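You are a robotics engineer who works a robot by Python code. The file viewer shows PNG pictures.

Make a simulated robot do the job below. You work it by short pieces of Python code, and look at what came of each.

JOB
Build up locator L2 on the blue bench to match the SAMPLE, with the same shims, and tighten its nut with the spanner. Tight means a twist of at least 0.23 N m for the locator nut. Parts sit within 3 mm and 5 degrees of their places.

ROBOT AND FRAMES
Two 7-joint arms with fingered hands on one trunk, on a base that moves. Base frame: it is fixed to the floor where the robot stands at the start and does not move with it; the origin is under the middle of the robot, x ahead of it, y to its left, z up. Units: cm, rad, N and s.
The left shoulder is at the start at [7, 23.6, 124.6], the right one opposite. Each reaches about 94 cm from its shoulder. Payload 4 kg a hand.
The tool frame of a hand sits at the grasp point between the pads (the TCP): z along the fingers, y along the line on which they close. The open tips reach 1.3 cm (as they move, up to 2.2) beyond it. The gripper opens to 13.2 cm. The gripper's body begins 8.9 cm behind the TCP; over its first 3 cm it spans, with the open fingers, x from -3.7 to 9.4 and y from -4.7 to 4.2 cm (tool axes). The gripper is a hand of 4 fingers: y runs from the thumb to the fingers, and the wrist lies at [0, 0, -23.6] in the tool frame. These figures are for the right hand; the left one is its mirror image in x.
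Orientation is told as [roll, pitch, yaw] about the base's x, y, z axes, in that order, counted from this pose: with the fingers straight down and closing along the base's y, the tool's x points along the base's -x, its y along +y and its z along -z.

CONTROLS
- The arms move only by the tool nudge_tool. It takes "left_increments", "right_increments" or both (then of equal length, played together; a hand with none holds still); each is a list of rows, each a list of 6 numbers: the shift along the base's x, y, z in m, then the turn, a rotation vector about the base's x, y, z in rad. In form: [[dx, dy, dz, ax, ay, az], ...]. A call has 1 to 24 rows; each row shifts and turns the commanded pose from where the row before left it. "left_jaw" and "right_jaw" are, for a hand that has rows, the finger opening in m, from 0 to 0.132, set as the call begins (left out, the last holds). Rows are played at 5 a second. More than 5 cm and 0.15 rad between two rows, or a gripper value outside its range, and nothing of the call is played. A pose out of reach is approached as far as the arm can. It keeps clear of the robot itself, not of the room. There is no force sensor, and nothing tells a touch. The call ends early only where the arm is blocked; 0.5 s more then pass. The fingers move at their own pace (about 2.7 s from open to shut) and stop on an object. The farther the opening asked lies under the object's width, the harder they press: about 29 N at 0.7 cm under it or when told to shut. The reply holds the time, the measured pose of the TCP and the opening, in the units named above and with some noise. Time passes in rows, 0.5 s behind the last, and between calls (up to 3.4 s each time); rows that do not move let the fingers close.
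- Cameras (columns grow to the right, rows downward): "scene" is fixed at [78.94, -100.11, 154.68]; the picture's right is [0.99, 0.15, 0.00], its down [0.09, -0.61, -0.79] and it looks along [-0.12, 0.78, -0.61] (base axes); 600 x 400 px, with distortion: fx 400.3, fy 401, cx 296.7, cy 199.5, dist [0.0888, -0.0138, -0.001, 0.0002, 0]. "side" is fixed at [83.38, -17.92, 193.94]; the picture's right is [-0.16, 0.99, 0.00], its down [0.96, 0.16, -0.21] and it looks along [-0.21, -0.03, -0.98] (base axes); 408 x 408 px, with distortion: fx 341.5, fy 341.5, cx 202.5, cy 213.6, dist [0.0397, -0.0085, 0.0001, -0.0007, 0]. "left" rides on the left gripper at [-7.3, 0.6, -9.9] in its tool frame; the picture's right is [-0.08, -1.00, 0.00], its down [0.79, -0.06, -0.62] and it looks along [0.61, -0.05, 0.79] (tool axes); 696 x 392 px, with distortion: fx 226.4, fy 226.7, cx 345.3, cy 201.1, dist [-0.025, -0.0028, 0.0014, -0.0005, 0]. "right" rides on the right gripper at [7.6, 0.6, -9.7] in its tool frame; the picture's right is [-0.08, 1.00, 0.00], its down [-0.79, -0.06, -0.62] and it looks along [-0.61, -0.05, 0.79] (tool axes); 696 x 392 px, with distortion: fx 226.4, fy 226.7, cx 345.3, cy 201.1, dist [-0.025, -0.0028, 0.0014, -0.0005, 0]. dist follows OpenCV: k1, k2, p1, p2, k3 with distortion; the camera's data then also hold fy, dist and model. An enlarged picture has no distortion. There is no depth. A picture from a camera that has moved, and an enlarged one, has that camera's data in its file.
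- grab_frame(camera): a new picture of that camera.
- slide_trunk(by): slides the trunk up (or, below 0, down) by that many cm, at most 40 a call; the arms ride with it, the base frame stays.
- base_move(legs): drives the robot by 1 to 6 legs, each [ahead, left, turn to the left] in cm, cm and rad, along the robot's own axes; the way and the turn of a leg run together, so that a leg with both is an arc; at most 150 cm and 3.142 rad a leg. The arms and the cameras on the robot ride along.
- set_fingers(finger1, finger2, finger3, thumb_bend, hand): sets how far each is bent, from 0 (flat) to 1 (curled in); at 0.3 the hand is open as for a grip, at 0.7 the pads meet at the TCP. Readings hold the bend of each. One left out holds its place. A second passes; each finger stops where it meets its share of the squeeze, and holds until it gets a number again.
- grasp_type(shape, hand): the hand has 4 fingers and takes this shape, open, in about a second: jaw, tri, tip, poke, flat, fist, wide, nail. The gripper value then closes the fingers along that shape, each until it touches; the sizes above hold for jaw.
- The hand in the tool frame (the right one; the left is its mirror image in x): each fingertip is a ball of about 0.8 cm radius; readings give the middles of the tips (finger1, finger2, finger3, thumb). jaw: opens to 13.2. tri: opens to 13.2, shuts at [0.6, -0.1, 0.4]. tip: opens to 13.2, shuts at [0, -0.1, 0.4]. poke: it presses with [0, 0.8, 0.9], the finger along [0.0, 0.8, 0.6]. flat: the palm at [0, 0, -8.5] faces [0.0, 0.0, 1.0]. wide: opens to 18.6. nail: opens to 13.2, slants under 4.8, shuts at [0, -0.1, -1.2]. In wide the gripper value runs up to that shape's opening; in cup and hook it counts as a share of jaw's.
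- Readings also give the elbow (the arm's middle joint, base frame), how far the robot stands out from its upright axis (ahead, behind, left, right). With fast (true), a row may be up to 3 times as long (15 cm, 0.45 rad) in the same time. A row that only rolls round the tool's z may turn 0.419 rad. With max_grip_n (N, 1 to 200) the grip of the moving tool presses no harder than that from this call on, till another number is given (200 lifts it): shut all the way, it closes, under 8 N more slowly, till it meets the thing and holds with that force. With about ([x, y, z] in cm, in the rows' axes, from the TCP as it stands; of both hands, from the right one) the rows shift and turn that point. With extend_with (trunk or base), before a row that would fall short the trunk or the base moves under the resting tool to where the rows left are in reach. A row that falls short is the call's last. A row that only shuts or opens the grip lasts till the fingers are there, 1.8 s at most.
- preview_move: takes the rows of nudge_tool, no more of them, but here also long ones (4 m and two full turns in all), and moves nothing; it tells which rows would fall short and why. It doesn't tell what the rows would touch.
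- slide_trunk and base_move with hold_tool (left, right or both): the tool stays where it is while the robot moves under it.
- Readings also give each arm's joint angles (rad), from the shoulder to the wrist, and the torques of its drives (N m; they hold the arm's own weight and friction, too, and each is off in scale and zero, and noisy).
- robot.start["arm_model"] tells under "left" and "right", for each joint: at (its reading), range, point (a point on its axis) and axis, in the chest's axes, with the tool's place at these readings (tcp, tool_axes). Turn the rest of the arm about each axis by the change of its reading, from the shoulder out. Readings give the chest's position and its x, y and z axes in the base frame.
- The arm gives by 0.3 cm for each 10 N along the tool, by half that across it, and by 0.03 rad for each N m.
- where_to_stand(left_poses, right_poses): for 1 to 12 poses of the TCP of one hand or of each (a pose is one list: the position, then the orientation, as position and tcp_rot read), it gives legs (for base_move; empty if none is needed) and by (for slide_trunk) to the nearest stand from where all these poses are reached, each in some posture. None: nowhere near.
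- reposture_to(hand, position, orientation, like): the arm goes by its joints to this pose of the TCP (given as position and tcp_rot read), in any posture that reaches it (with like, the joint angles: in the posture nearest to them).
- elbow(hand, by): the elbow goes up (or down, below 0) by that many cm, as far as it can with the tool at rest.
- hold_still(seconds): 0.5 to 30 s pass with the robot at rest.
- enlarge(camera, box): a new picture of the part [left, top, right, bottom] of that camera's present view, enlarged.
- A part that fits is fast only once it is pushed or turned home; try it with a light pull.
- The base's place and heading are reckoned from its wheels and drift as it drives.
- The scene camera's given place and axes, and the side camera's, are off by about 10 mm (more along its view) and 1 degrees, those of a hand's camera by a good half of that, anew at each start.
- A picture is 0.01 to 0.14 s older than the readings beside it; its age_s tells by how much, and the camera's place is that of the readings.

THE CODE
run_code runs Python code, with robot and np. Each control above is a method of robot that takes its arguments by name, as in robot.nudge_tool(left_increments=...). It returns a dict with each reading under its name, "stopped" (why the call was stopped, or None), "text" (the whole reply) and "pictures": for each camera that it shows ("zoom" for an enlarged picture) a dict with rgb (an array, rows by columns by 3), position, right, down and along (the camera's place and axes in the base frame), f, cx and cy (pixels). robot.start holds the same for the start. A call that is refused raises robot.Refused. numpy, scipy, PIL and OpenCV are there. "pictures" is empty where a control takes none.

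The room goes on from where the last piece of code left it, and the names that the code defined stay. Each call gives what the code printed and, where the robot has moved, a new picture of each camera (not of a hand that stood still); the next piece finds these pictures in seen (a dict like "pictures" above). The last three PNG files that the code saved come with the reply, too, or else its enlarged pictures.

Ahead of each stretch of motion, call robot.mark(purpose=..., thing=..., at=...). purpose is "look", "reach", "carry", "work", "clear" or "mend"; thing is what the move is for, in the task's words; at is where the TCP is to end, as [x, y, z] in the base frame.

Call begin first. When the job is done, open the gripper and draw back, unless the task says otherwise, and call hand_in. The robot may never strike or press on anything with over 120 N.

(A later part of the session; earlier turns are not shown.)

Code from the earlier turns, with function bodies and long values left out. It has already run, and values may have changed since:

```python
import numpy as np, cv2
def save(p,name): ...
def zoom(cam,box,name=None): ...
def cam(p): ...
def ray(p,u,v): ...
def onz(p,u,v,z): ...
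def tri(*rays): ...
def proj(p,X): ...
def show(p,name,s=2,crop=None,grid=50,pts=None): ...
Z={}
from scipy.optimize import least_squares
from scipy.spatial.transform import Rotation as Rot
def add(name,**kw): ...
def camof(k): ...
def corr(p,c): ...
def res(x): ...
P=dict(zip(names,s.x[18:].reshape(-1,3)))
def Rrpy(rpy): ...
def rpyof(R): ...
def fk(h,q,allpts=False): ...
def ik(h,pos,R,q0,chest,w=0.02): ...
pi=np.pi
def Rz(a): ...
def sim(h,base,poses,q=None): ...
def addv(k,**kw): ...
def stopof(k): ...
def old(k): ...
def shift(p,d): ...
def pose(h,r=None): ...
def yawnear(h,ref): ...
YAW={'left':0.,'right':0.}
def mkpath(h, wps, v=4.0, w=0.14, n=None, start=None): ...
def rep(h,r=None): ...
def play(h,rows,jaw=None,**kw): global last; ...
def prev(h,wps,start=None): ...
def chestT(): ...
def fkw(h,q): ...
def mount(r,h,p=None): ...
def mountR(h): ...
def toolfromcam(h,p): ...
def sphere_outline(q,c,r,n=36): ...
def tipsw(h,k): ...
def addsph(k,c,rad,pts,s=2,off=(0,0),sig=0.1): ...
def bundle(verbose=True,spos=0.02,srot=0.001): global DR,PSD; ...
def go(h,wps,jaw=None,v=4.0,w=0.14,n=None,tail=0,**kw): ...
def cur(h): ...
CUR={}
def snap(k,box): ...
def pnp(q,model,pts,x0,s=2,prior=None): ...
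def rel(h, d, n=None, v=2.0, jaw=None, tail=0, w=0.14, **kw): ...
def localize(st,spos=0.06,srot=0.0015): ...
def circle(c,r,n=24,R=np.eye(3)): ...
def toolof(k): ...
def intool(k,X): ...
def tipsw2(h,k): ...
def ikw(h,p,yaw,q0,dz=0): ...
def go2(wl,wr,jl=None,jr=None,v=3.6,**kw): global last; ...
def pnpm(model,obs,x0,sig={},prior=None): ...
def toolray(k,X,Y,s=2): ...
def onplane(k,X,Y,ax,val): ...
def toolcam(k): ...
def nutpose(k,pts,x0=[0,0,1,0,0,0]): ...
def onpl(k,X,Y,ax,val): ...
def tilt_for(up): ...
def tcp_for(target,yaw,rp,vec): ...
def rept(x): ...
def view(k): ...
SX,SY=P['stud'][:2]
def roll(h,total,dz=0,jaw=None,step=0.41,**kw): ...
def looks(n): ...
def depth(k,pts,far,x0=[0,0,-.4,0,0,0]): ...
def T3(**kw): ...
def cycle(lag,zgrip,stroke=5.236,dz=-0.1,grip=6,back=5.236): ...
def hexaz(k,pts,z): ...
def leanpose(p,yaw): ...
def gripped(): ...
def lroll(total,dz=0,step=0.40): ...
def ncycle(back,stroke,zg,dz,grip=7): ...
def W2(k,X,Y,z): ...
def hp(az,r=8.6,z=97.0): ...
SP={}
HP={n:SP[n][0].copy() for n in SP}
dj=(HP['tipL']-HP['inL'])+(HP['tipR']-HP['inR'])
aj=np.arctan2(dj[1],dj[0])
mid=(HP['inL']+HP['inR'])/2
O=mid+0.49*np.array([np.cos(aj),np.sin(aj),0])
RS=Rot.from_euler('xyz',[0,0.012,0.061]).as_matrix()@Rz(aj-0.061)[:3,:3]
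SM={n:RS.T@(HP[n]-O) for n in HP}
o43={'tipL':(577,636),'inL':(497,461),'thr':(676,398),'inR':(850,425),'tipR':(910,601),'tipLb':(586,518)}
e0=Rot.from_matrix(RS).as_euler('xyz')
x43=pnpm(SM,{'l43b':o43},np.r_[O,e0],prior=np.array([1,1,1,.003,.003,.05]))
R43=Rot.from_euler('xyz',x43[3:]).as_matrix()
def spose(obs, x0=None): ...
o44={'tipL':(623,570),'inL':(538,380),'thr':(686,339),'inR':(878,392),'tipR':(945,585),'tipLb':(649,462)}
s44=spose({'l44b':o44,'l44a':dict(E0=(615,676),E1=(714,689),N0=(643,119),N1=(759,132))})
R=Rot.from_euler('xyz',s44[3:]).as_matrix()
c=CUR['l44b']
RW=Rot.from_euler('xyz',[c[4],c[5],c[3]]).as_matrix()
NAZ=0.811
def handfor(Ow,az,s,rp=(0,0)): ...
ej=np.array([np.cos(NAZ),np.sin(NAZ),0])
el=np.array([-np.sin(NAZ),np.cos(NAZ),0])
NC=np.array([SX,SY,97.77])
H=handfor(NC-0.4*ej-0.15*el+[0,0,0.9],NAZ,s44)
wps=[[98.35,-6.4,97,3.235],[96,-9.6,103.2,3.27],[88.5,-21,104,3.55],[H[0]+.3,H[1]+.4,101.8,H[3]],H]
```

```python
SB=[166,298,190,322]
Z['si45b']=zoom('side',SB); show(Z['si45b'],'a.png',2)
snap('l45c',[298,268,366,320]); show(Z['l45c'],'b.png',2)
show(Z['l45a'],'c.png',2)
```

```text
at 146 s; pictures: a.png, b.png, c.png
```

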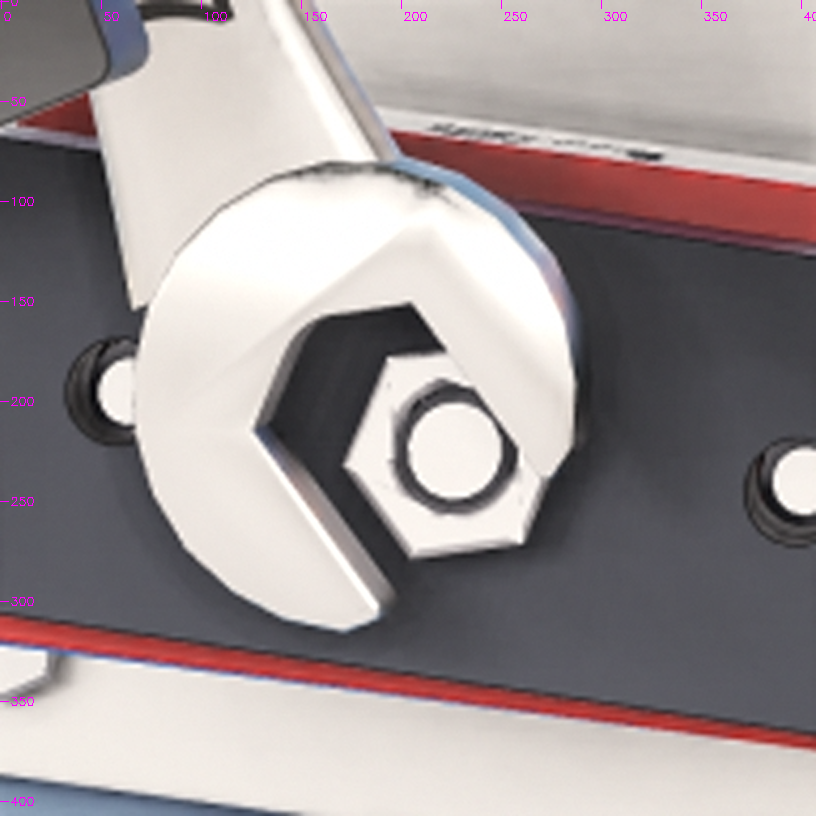

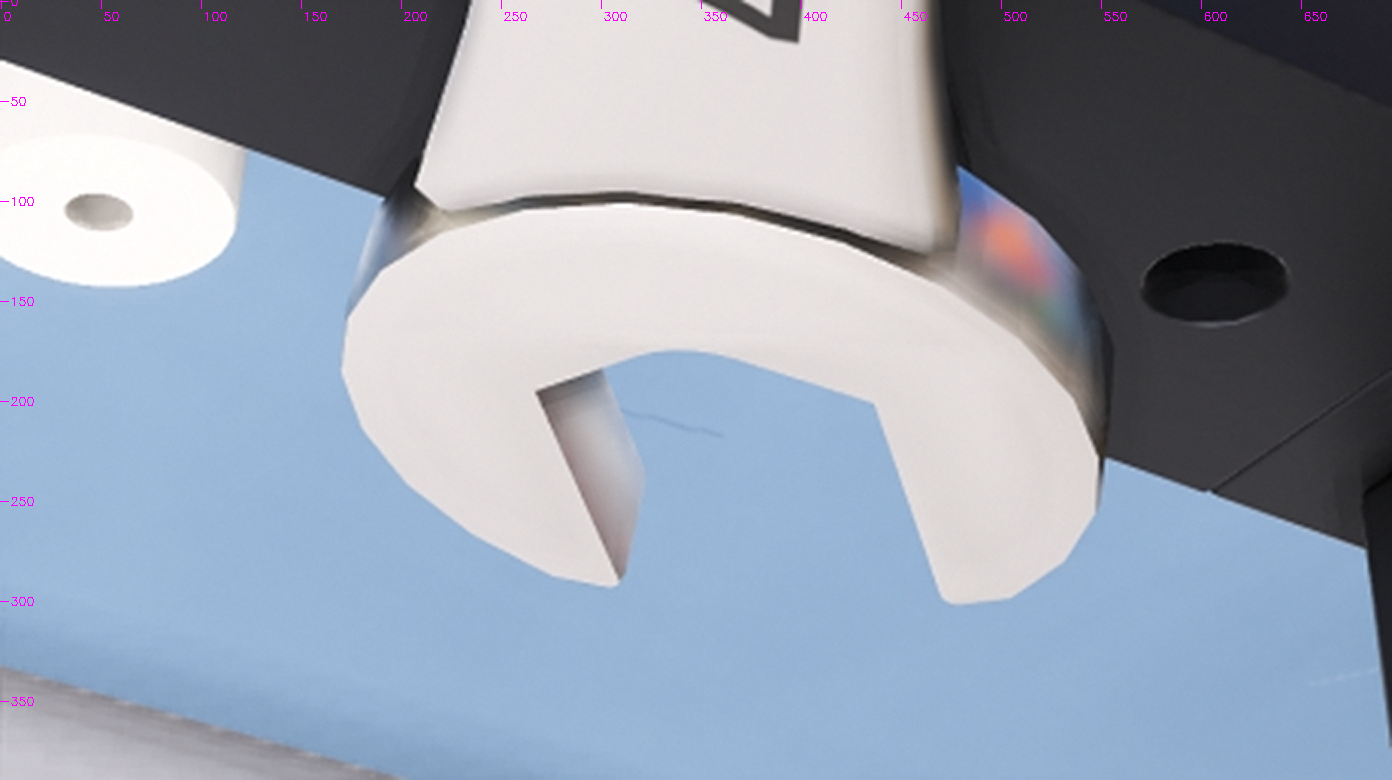

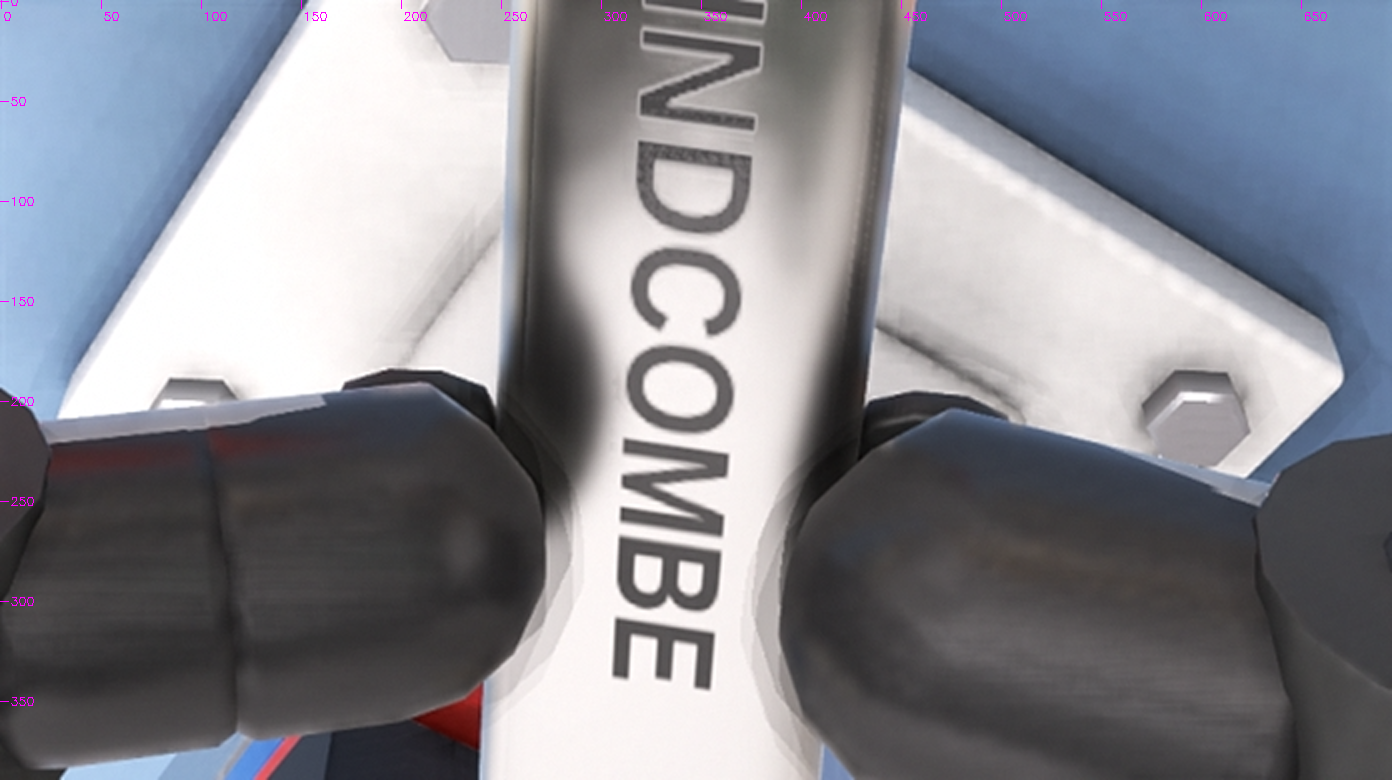

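```python
o45={'tipL':(620,584),'inL':(535,391),'thr':(682,350),'inR':(875,404),'tipR':(942,597),'tipLb':(646,475)}
s45=spose({'l45c':o45,'l45a':dict(E0=(612,678),E1=(710,691),N0=(639,118),N1=(755,132))})
# block-top features from the clear side picture, anchored on the stud
st=W2('si41',319,414,97.82); dS=np.array([SX,SY,97.82])-st; print('side anchor',dS)
BF={n:W2('si41',*uv,96.97)+dS for n,uv in dict(hA=(141,382),hB=(498,436),cA1=(35,493),cA0=(73,248),sB1=(574,572),sB0=(605,327)).items()}
print({n:np.round(v,2) for n,v in BF.items()})
def handloc(obs,k0):
    # true tool pose from block features in the hand picture
    V={k:toolcam(k) for k in obs}; c=CUR[k0]; x0=np.array([*c[:3],c[4],c[5],c[3]])
    def f(x):
        R=Rot.from_euler('xyz',x[3:]).as_matrix(); r=[]
        for k,pts in obs.items():
            M=np.array([BF[n] for n in pts]); uv=(np.array(list(pts.values()),float)+.5)/2-.5
            r.append(((proj(V[k],(M-x[:3])@R)-uv)/1.2).ravel())
        r.append((x-x0)/np.array([.15,.15,.12,.003,.003,.003])); return np.concatenate(r)
    sol=least_squares(f,x0); print(' hand',sol.x,'d',sol.x-x0,'maxres',np.abs(sol.fun).max()); return sol.x
def relnut(hx,s,naz):
    Rh=Rot.from_euler('xyz',hx[3:]).as_matrix(); R=Rh@Rot.from_euler('xyz',s[3:]).as_matrix(); Ow=hx[:3]+Rh@s[:3]
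    return shownut(Ow,R,naz)
def shownut(Ow,R,naz):
    e=Rot.from_matrix(R).as_euler('xyz'); Rn=Rot.from_euler('z',naz).as_matrix()
    f=lambda p:np.round(Rn.T@(Ow+R@np.array(p)-NC),3)
    print(' rpy',e,'O',f([0,0,0]),'L low',f([0.45,-.885,0]),'R low',f([.45,.885,0])); return Ow,R
h45=handloc({'l45b':dict(hA=(376,110),hB=(1076,381),cA1=(47,180),sB1=(1070,548))},'l45b')
Ow,Rw=relnut(h45,s45,NAZ)
def sidefit(k,pts,stud,Ow,Rw):
    d=np.array([SX,SY,97.82])-W2(k,*stud,97.82); q=view(k); q=dict(q); q['position']=np.array(q['position'])+d
    M=np.array([SM[n] for n in pts]); uv=(np.array(list(pts.values()),float)+.5)/2-.5
    def f(x): return (proj(q,M@(Rot.from_euler('z',x[2]).as_matrix()@Rw).T+Ow+[x[0],x[1],0])-uv).ravel()
    s=least_squares(f,np.zeros(3)); print(' side corr',s.x,'maxres',np.abs(s.fun).max(),'anchor',d)
    return Ow+[s.x[0],s.x[1],0],Rot.from_euler('z',s.x[2]).as_matrix()@Rw
Ow,Rw=sidefit('si45b',dict(inL=(253,431),inR=(412,302),tipL=(380,612),tipR=(546,479),thr=(314,322)),(454,451),Ow,Rw); shownut(Ow,Rw,NAZ)
# scene check of height
q=view('sc45'); print('scene stud',(proj(q,[SX,SY,97.82])+.5)*2-.5,'hB',(proj(q,BF['hB'])+.5)*2-.5,'tipL',(proj(q,Ow+Rw@SM['tipL'])+.5)*2-.5,'tipR',(proj(q,Ow+Rw@SM['tipR'])+.5)*2-.5,'inL',(proj(q,Ow+Rw@SM['inL'])+.5)*2-.5)
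```

```text
spose [-8.855 -0.455  0.035  0.152 -0.037  3.415] sd [0.027 0.004 0.015 0.004 0.002 0.001] maxres 8.97634338872578 up [-0.005  0.155  0.988]
side anchor [ 0.019 -0.004  0.   ]
{'hA': array([ 91.37, -26.35,  96.97]), 'hB': array([ 91.31, -20.38,  96.97]), 'cA1': array([ 93.38, -27.77,  96.97]), 'cA0': array([ 89.42, -27.84,  96.97]), 'sB1': array([ 93.25, -18.8 ,  96.97]), 'sB0': array([ 89.32, -18.9 ,  96.97])}
 hand [ 83.761 -28.79   98.491  -0.002   0.003   3.68 ] d [ 0.038  0.049 -0.012  0.     0.001  0.002] maxres 1.300959762599708
 rpy [ 0.152 -0.041  0.811] O [-0.551 -0.219  0.783] L low [-0.096 -1.094  0.667] R low [-0.107  0.655  0.935]
 side corr [-0.129 -0.071  0.003] maxres 1.7280019174105519 anchor [-0.004 -0.001  0.   ]
 rpy [ 0.152 -0.041  0.814] O [-0.692 -0.175  0.783] L low [-0.233 -1.048  0.667] R low [-0.25   0.701  0.935]
scene stud [[742.64 626.  ]] hB [[717.605 536.785]] tipL [[871.715 566.902]] tipR [[759.846 477.625]] inL [[764.587 630.214]]
at 146 s; pictures: none, as the robot has not moved
```

```python
def jaw_move(steps,**kw):
    # steps: [along jaw, lateral (to the thumb side), up] in cm, one row each
    rows=[[float(x) for x in (a*ej+b*el+[0,0,c])/100]+[0.,0.,0.] for a,b,c in steps]
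    play('left',rows,**kw); rep('left'); print(cur('left'))
def look2(n):
    Z['si%d'%n]=zoom('side',SB); Z['sc%d'%n]=zoom('scene',[378,180,414,204]); snap('l%da'%n,[275,160,405,233]); snap('l%db'%n,[290,255,380,320])
    show(Z['si%d'%n],'a.png',2); show(Z['sc%d'%n],'b.png',2); show(Z['l%db'%n],'c.png',2)
jaw_move([[0.15,0,-0.4],[0.12,0,-0.35],[0.05,0,-0.17]])
look2(46)
```

```text
t 147.5 stop None left [83.94, -28.5, 97.75] [-0.002, 0.004, -2.604] w 0.92 
 q [1.794, -0.016, -1.988, 1.567, -1.15, 0.22, 2.129] tq [18.04, 3.03, 7.67, -2.31, 0.26, -0.16, -0.19] 
 tips [[-2.29, 7.79, 0.37], [-0.06, 1.36, -1.01], [2.33, 7.84, 0.43], [0.14, -1.39, -1.14]] bend [0.27, 0.72, 0.26, 0.57] chest [35.88, -22.67, 133.25]
[ 83.909 -28.557  97.67    3.678  -0.001   0.003]
at 147 s; pictures: scene, left, side, a.png, b.png, c.png
```

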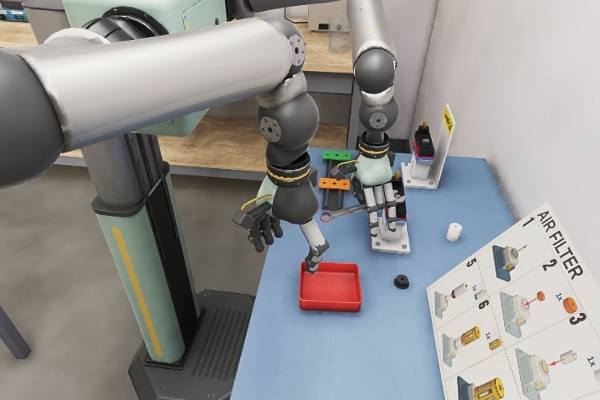

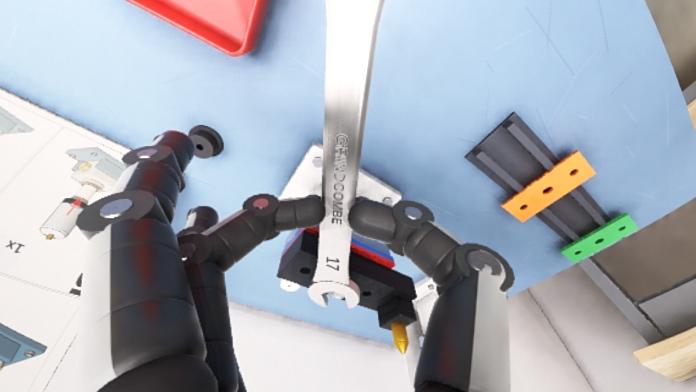

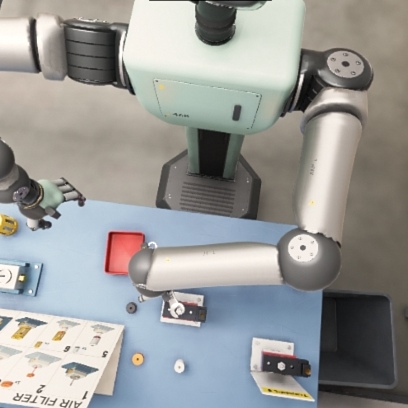

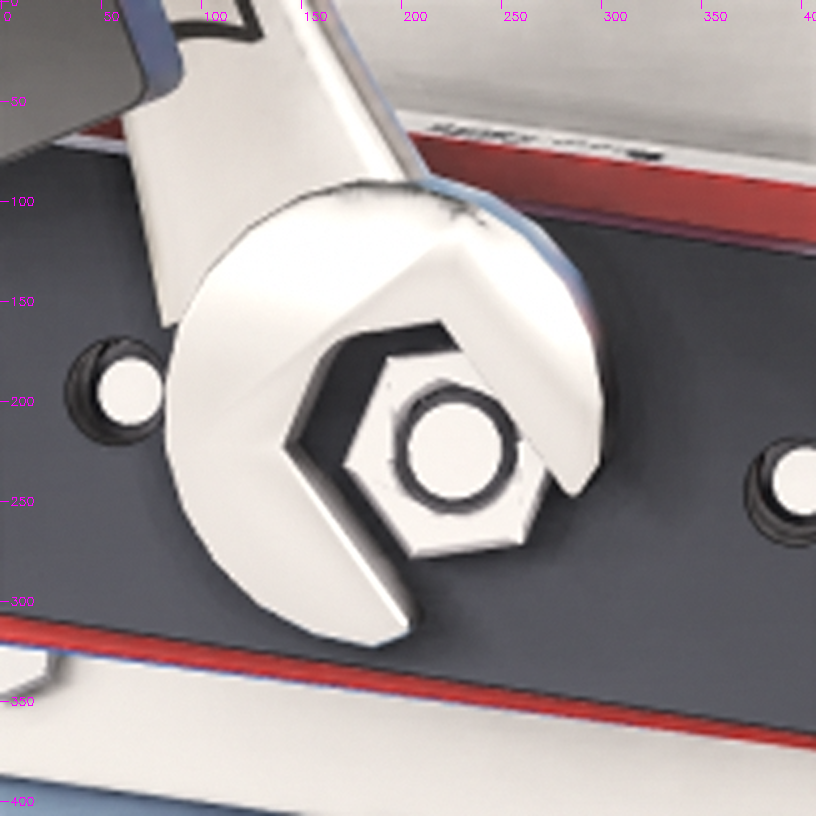

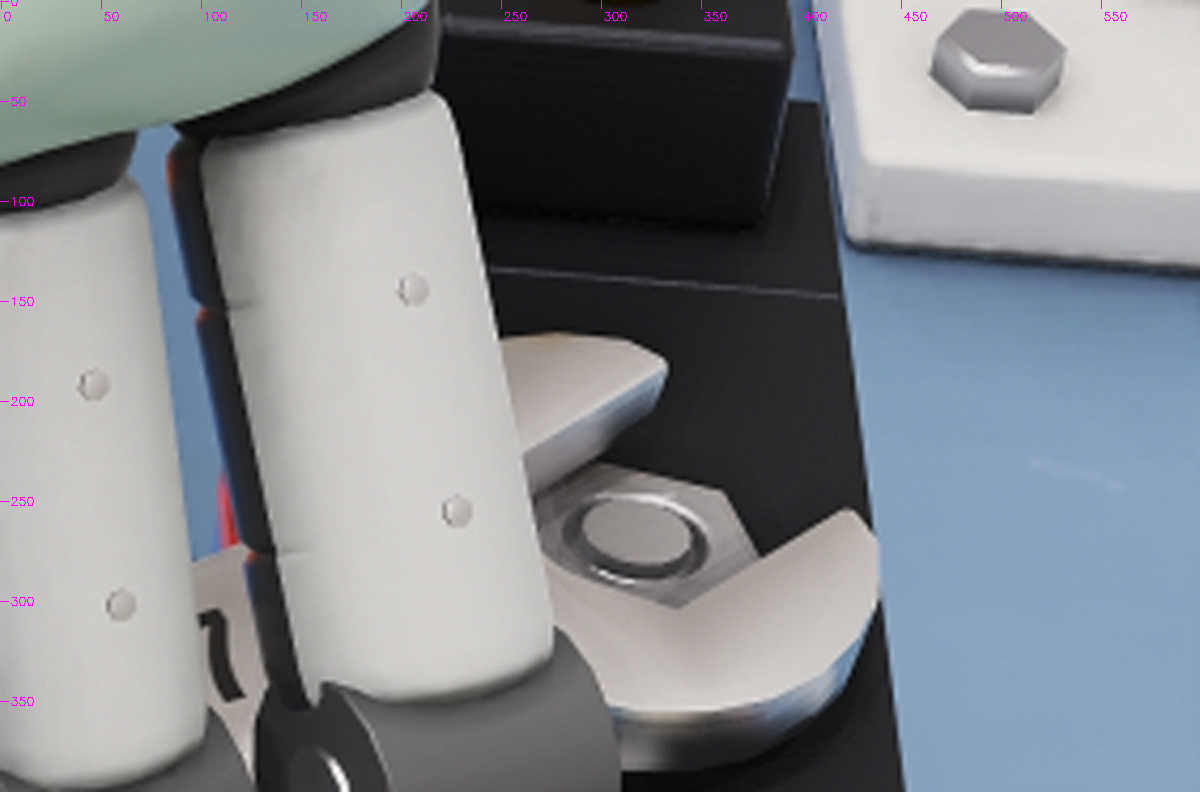

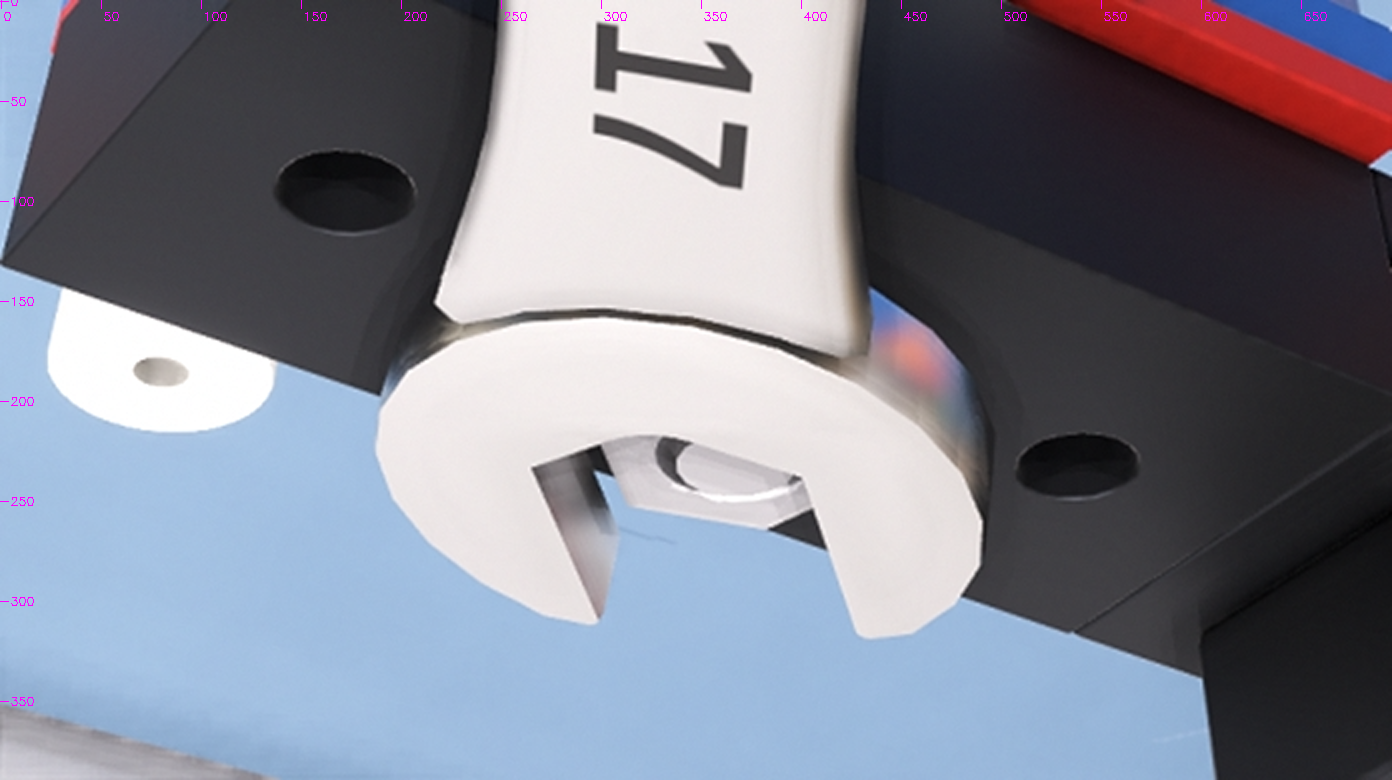

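```python
def fit2(ks,ps,stud_s,kc,pc,stud_c,Ow,Rw):
    Q={}
    for k,stud in ((ks,stud_s),(kc,stud_c)):
        q=dict(view(k)); e=(np.array(stud)+.5)/2-.5-proj(q,[SX,SY,97.82])[0]; q['cx']+=e[0]; q['cy']+=e[1]; Q[k]=q
    def f(x):
        R=Rot.from_euler('z',x[3]).as_matrix()@Rw; r=[]
        for k,pts in ((ks,ps),(kc,pc)):
            M=np.array([SM[n] for n in pts]); uv=(np.array(list(pts.values()),float)+.5)/2-.5
            r.append((proj(Q[k],M@R.T+Ow+x[:3])-uv).ravel())
        return np.concatenate(r)
    s=least_squares(f,np.zeros(4)); print(' res',np.round(s.fun,1))
    return shownut(Ow+s.x[:3],Rot.from_euler('z',s.x[3]).as_matrix()@Rw,NAZ)
SM['tipRb']=SM['tipR']*[1,1,0]
Ow,Rw=fit2('si46',dict(inL=(284,446),inR=(441,320),tipL=(409,628),tipR=(575,496),thr=(342,338)),(454,451),'sc46',dict(tipL=(848,509),inL=(676,609),tipR=(668,364)),(636,535),Ow,Rw)
h46=handloc({'l46b':dict(hA=(345,192),hB=(1077,466),cA1=(1,263),sB1=(1072,632))},'l46b'); relnut(h46,s45,NAZ);
```

```text
res [-0.5 -0.   0.6  0.3  1.  -0.8 -0.6  1.1 -0.8  0.8 -0.8 -0.5 -0.5  0.1  0.1  0.3]
 rpy [ 0.152 -0.041  0.812] O [-0.418 -0.139  0.008] L low [ 0.038 -1.013 -0.107] R low [0.026 0.737 0.161]
 hand [ 83.936 -28.562  97.656  -0.      0.004   3.68 ] d [ 0.028 -0.005 -0.014  0.     0.001  0.002] maxres 1.0278783646116572
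 rpy [ 0.151 -0.042  0.811] O [-0.265 -0.192 -0.042] L low [ 0.19  -1.067 -0.156] R low [0.179 0.683 0.109]
at 147 s; pictures: none, as the robot has not moved
```

```python
jaw_move([[0.03,0.13,-0.04],[0.03,0.11,-0.02],[0,0.01,-0.08],[0.02,0.01,-0.14],[0.02,0,-0.10]])
look2(47)
```

```text
t 148.8 stop None left [83.84, -28.23, 97.26] [-0.002, 0.004, -2.605] w 0.91 
 q [1.787, -0.009, -1.991, 1.576, -1.148, 0.211, 2.128] tq [18.11, 2.66, 7.06, -2.1, -0.09, -0.1, -0.11] 
 tips [[-2.29, 7.79, 0.37], [-0.06, 1.36, -1.01], [2.33, 7.84, 0.43], [0.14, -1.39, -1.14]] bend [0.27, 0.72, 0.26, 0.57] chest [35.89, -22.67, 133.26]
[ 83.883 -28.333  97.345   3.676  -0.001   0.003]
at 149 s; pictures: scene, left, side, a.png, b.png, c.png
```

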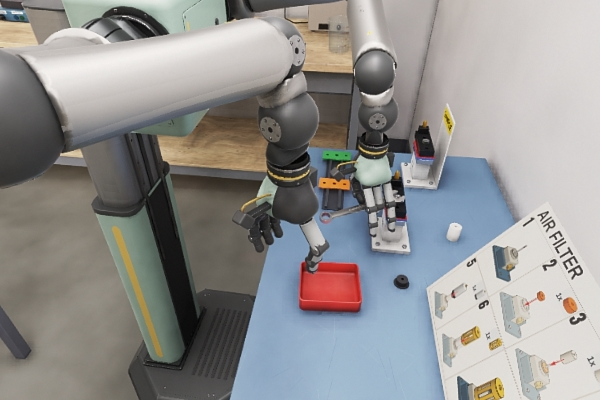

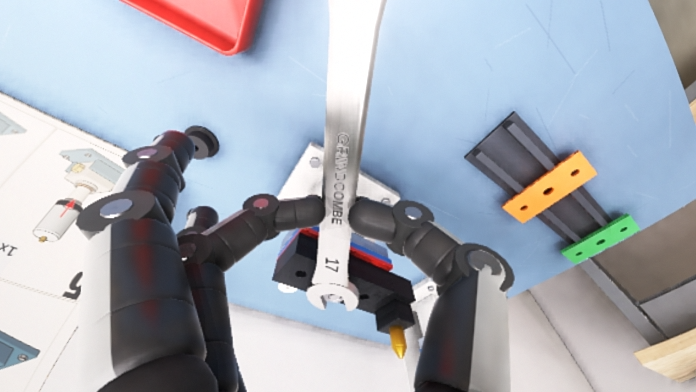

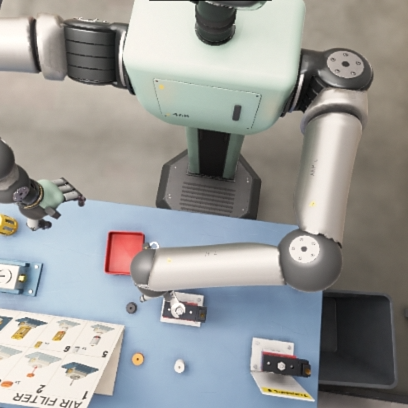

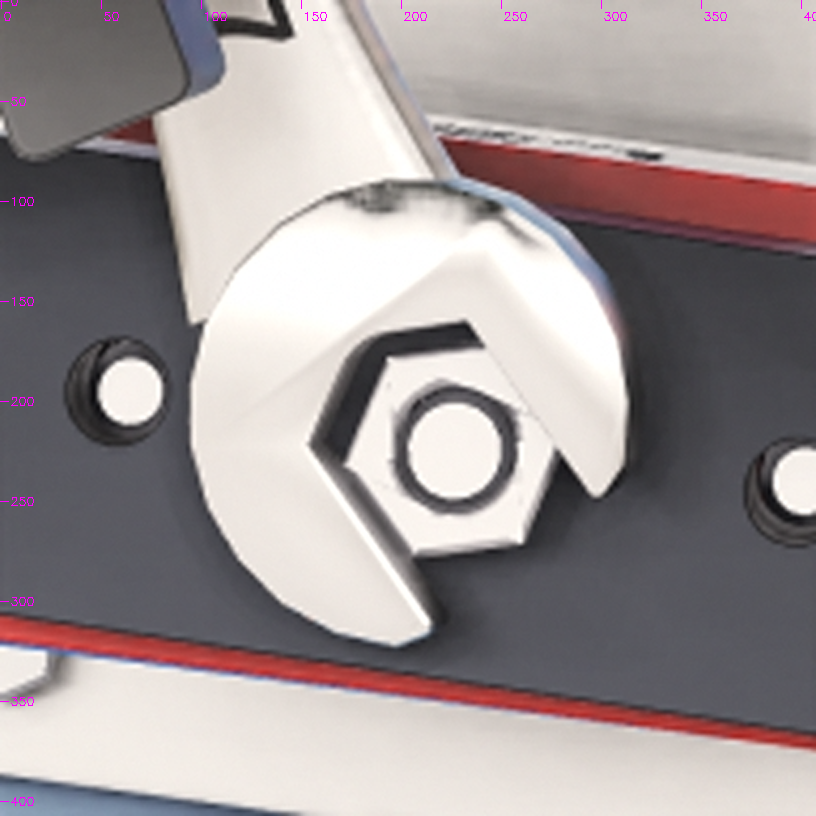

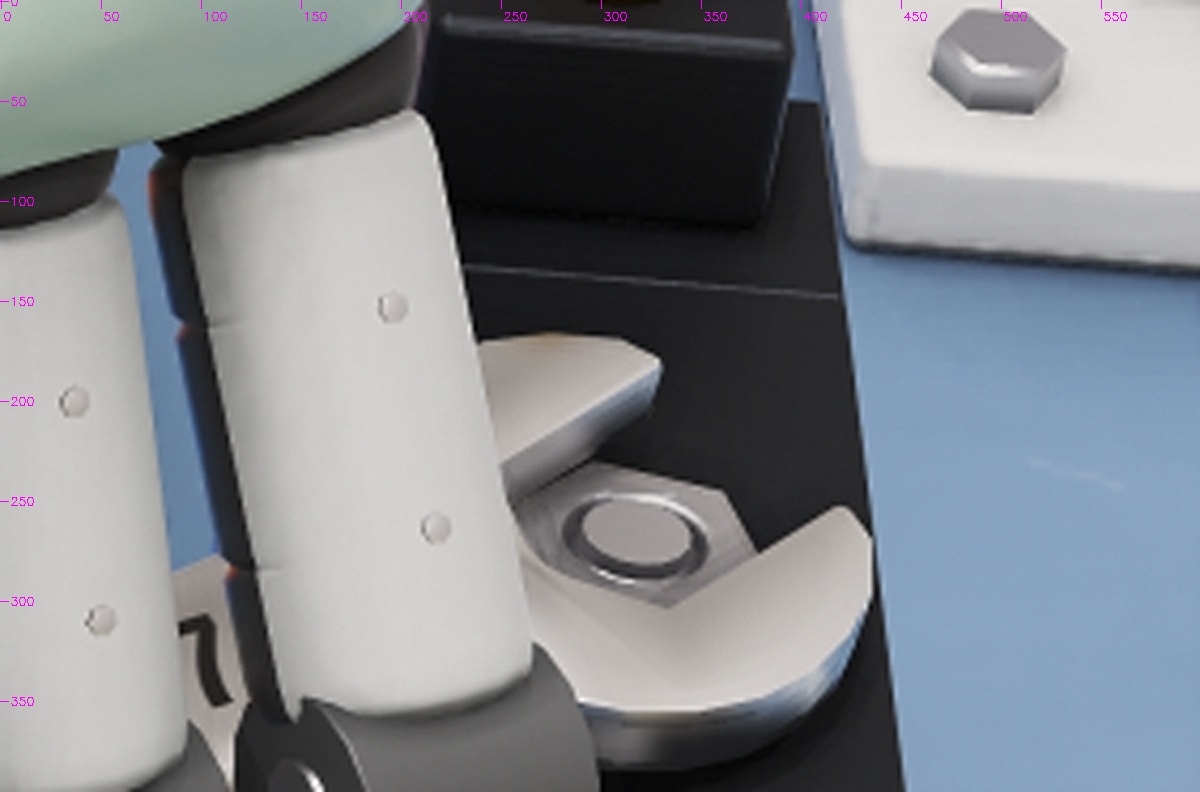

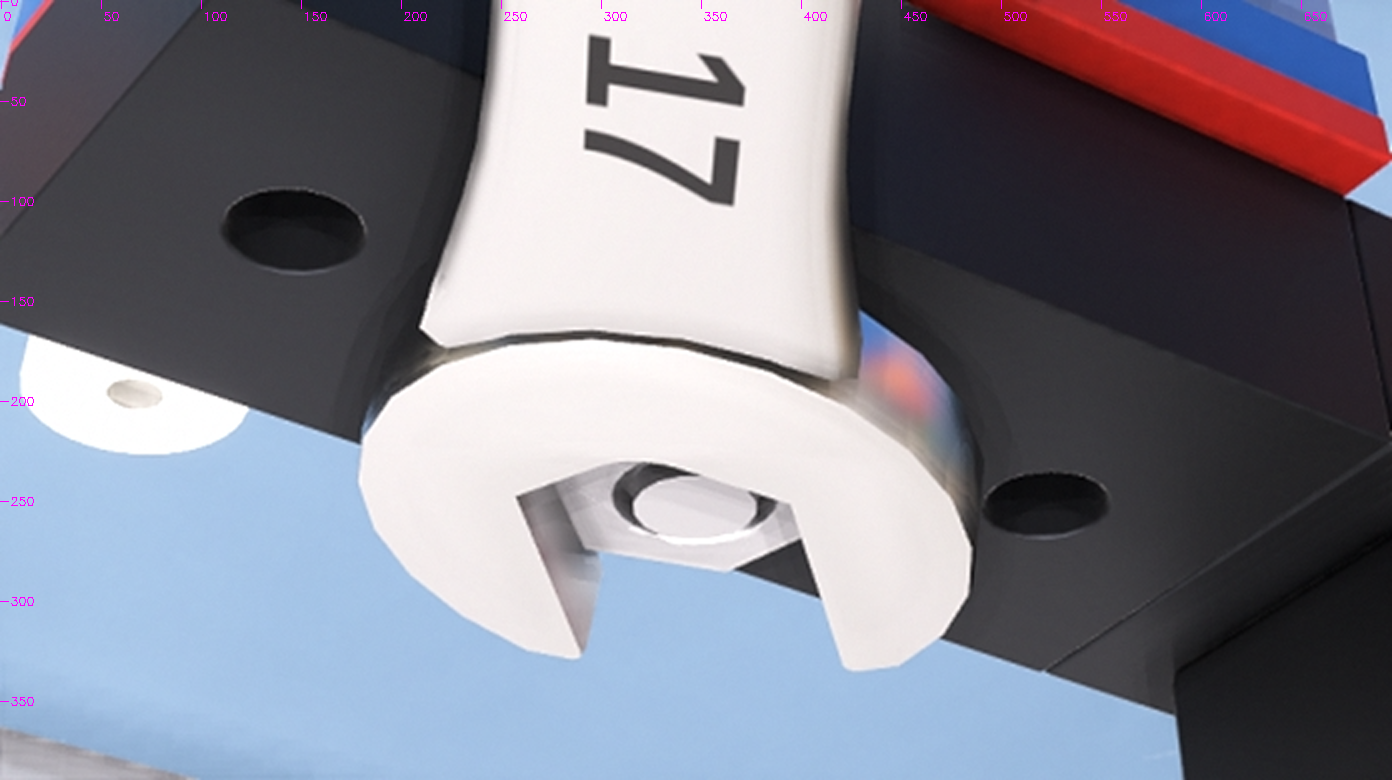

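```python
show(Z['l47a'],'a.png',2)
snap('l47c',[312,278,356,312]); show(Z['l47c'],'b.png',2)
for k,o in (('l46b',{'tipL':(599,620),'inL':(531,467),'thr':(650,435),'inR':(803,477),'tipR':(857,633)}),('l47b',{'tipL':(582,654),'inL':(515,496),'thr':(636,461),'inR':(791,503),'tipR':(846,665)})):
    s=spose({k:o,k[:3]+'a':dict(E0=(612,678),E1=(710,691))})
s47=s
h47=handloc({'l47b':dict(hA=(294,230),hB=(1046,504),sB1=(1043,671))},'l47b'); Ow,Rw=relnut(h47,s47,NAZ)
Ow,Rw=fit2('si47',dict(inL=(308,444),inR=(469,320),tipL=(432,627),tipR=(598,498),thr=(368,338)),(454,451),'sc47',dict(tipL=(841,506),inL=(668,606),tipR=(662,365)),(636,535),Ow,Rw)
```

```text
spose [-8.82  -0.445  0.044  0.151 -0.033  3.414] sd [0.078 0.007 0.042 0.006 0.005 0.001] maxres 5.927300584230792 up [-0.009  0.153  0.988]
 spose [-8.751 -0.353  0.28   0.135 -0.05   3.404] sd [0.076 0.006 0.04  0.006 0.005 0.001] maxres 6.551630019517347 up [0.013 0.142 0.99 ]
 hand [ 83.831 -28.292  97.332  -0.002   0.003   3.677] d [-0.052  0.04  -0.013 -0.     0.001  0.001] maxres 1.2261223175306668
 rpy [ 0.135 -0.053  0.798] O [-0.276 -0.019 -0.128] L low [ 0.168 -0.902 -0.223] R low [0.178 0.852 0.015]
 res [-0.1  0.3 -0.2  0.3  0.7 -0.3 -0.   0.8 -0.7  0.3 -0.6 -0.4 -1.   0.7  0.3 -0.4]
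 rpy [ 0.135 -0.053  0.8  ] O [-0.278  0.008 -0.141] L low [ 0.169 -0.874 -0.236] R low [0.174 0.88  0.002]
at 149 s; pictures: a.png, b.png
```

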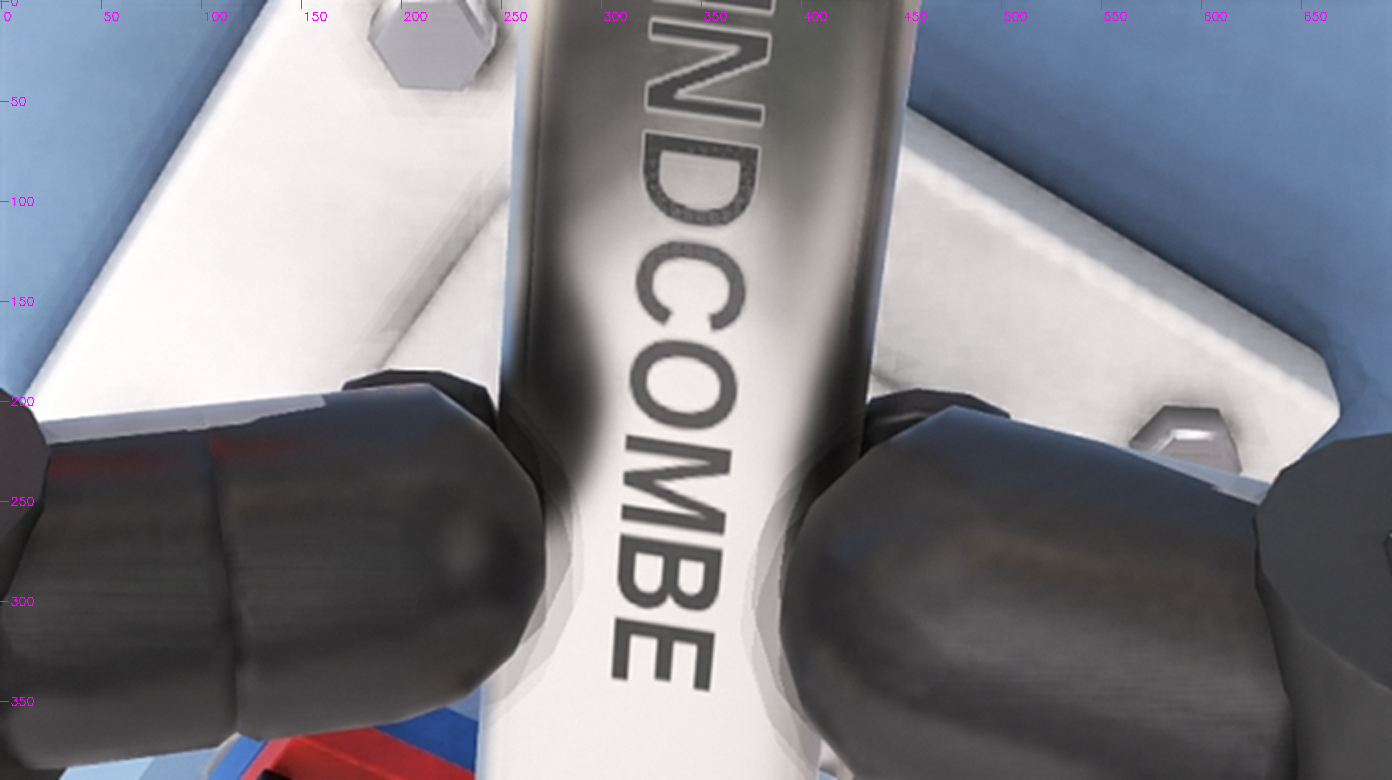

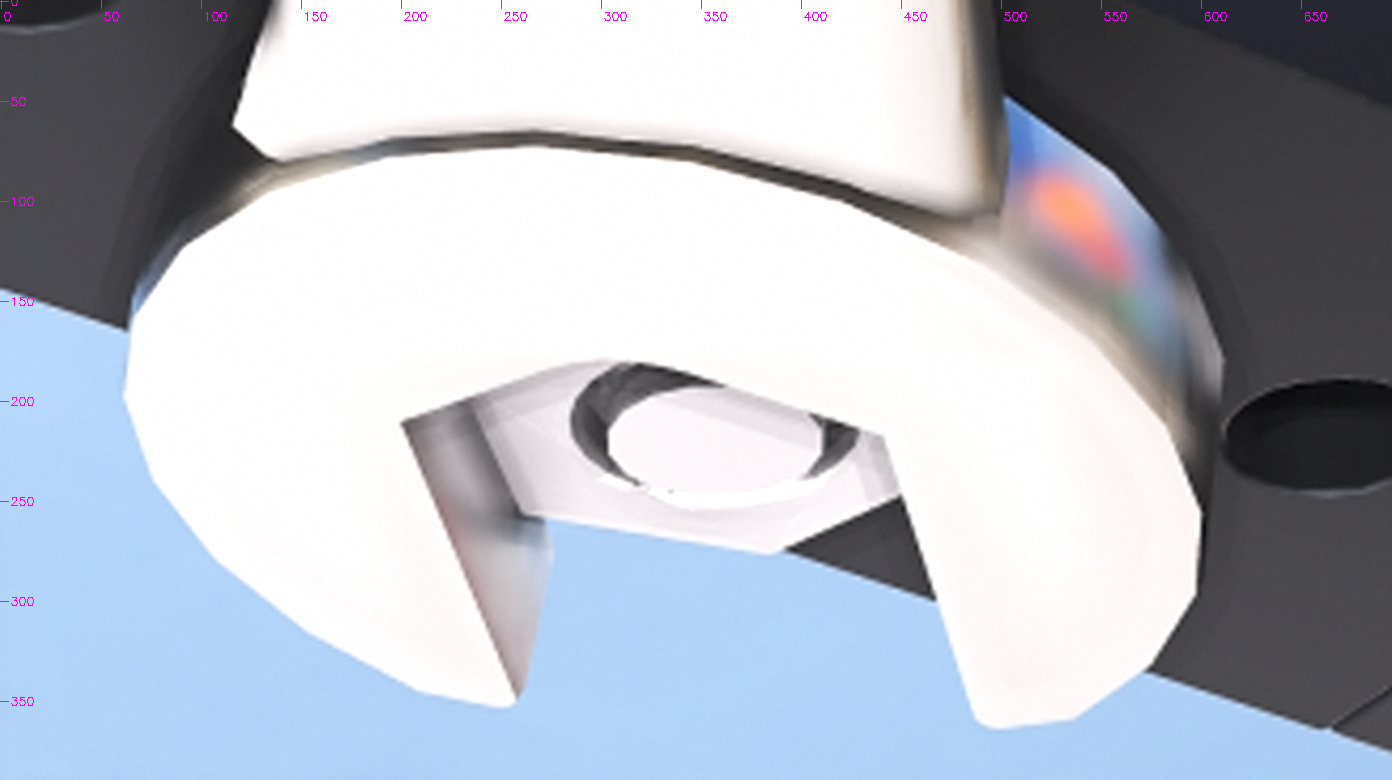

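```python
ab=[float(x) for x in Ow-h47[:3]]
rv=Rot.from_matrix(Rot.from_euler('z',0.805).as_matrix()@Rw.T).as_rotvec(); print(ab,rv)
steps=[([0,-0.04,-0.08],0.0),([0.03,-0.02,-0.16],0.2),([0.03,0,-0.18],0.32),([0.03,0,-0.18],0.32),([0.02,0,-0.10],0.16)]
rows=[[float(x) for x in (a*ej+b*el+[0,0,c])/100]+[float(x) for x in rv*w] for (a,b,c),w in steps]
play('left',rows,about=ab); rep('left'); print(cur('left'))
look2(48)
```

```text
[7.323837308025105, 4.7866492544757016, 0.2969282158097002] [-0.132 -0.06   0.001]
t 150.2 stop None left [84.06, -28.25, 96.83] [0.142, -0.016, -2.604] w 0.91 
 q [1.759, 0.119, -1.97, 1.71, -1.04, 0.066, 2.142] tq [17.5, 2.94, 8.29, -1.6, 0.6, -0.12, -0.23] 
 tips [[-2.29, 7.79, 0.37], [-0.06, 1.36, -1.01], [2.33, 7.84, 0.43], [0.14, -1.39, -1.14]] bend [0.27, 0.72, 0.26, 0.57] chest [35.89, -22.64, 133.26]
[ 84.037 -28.319  96.842   3.678   0.144  -0.017]
at 150 s; pictures: scene, left, side, a.png, b.png, c.png
```

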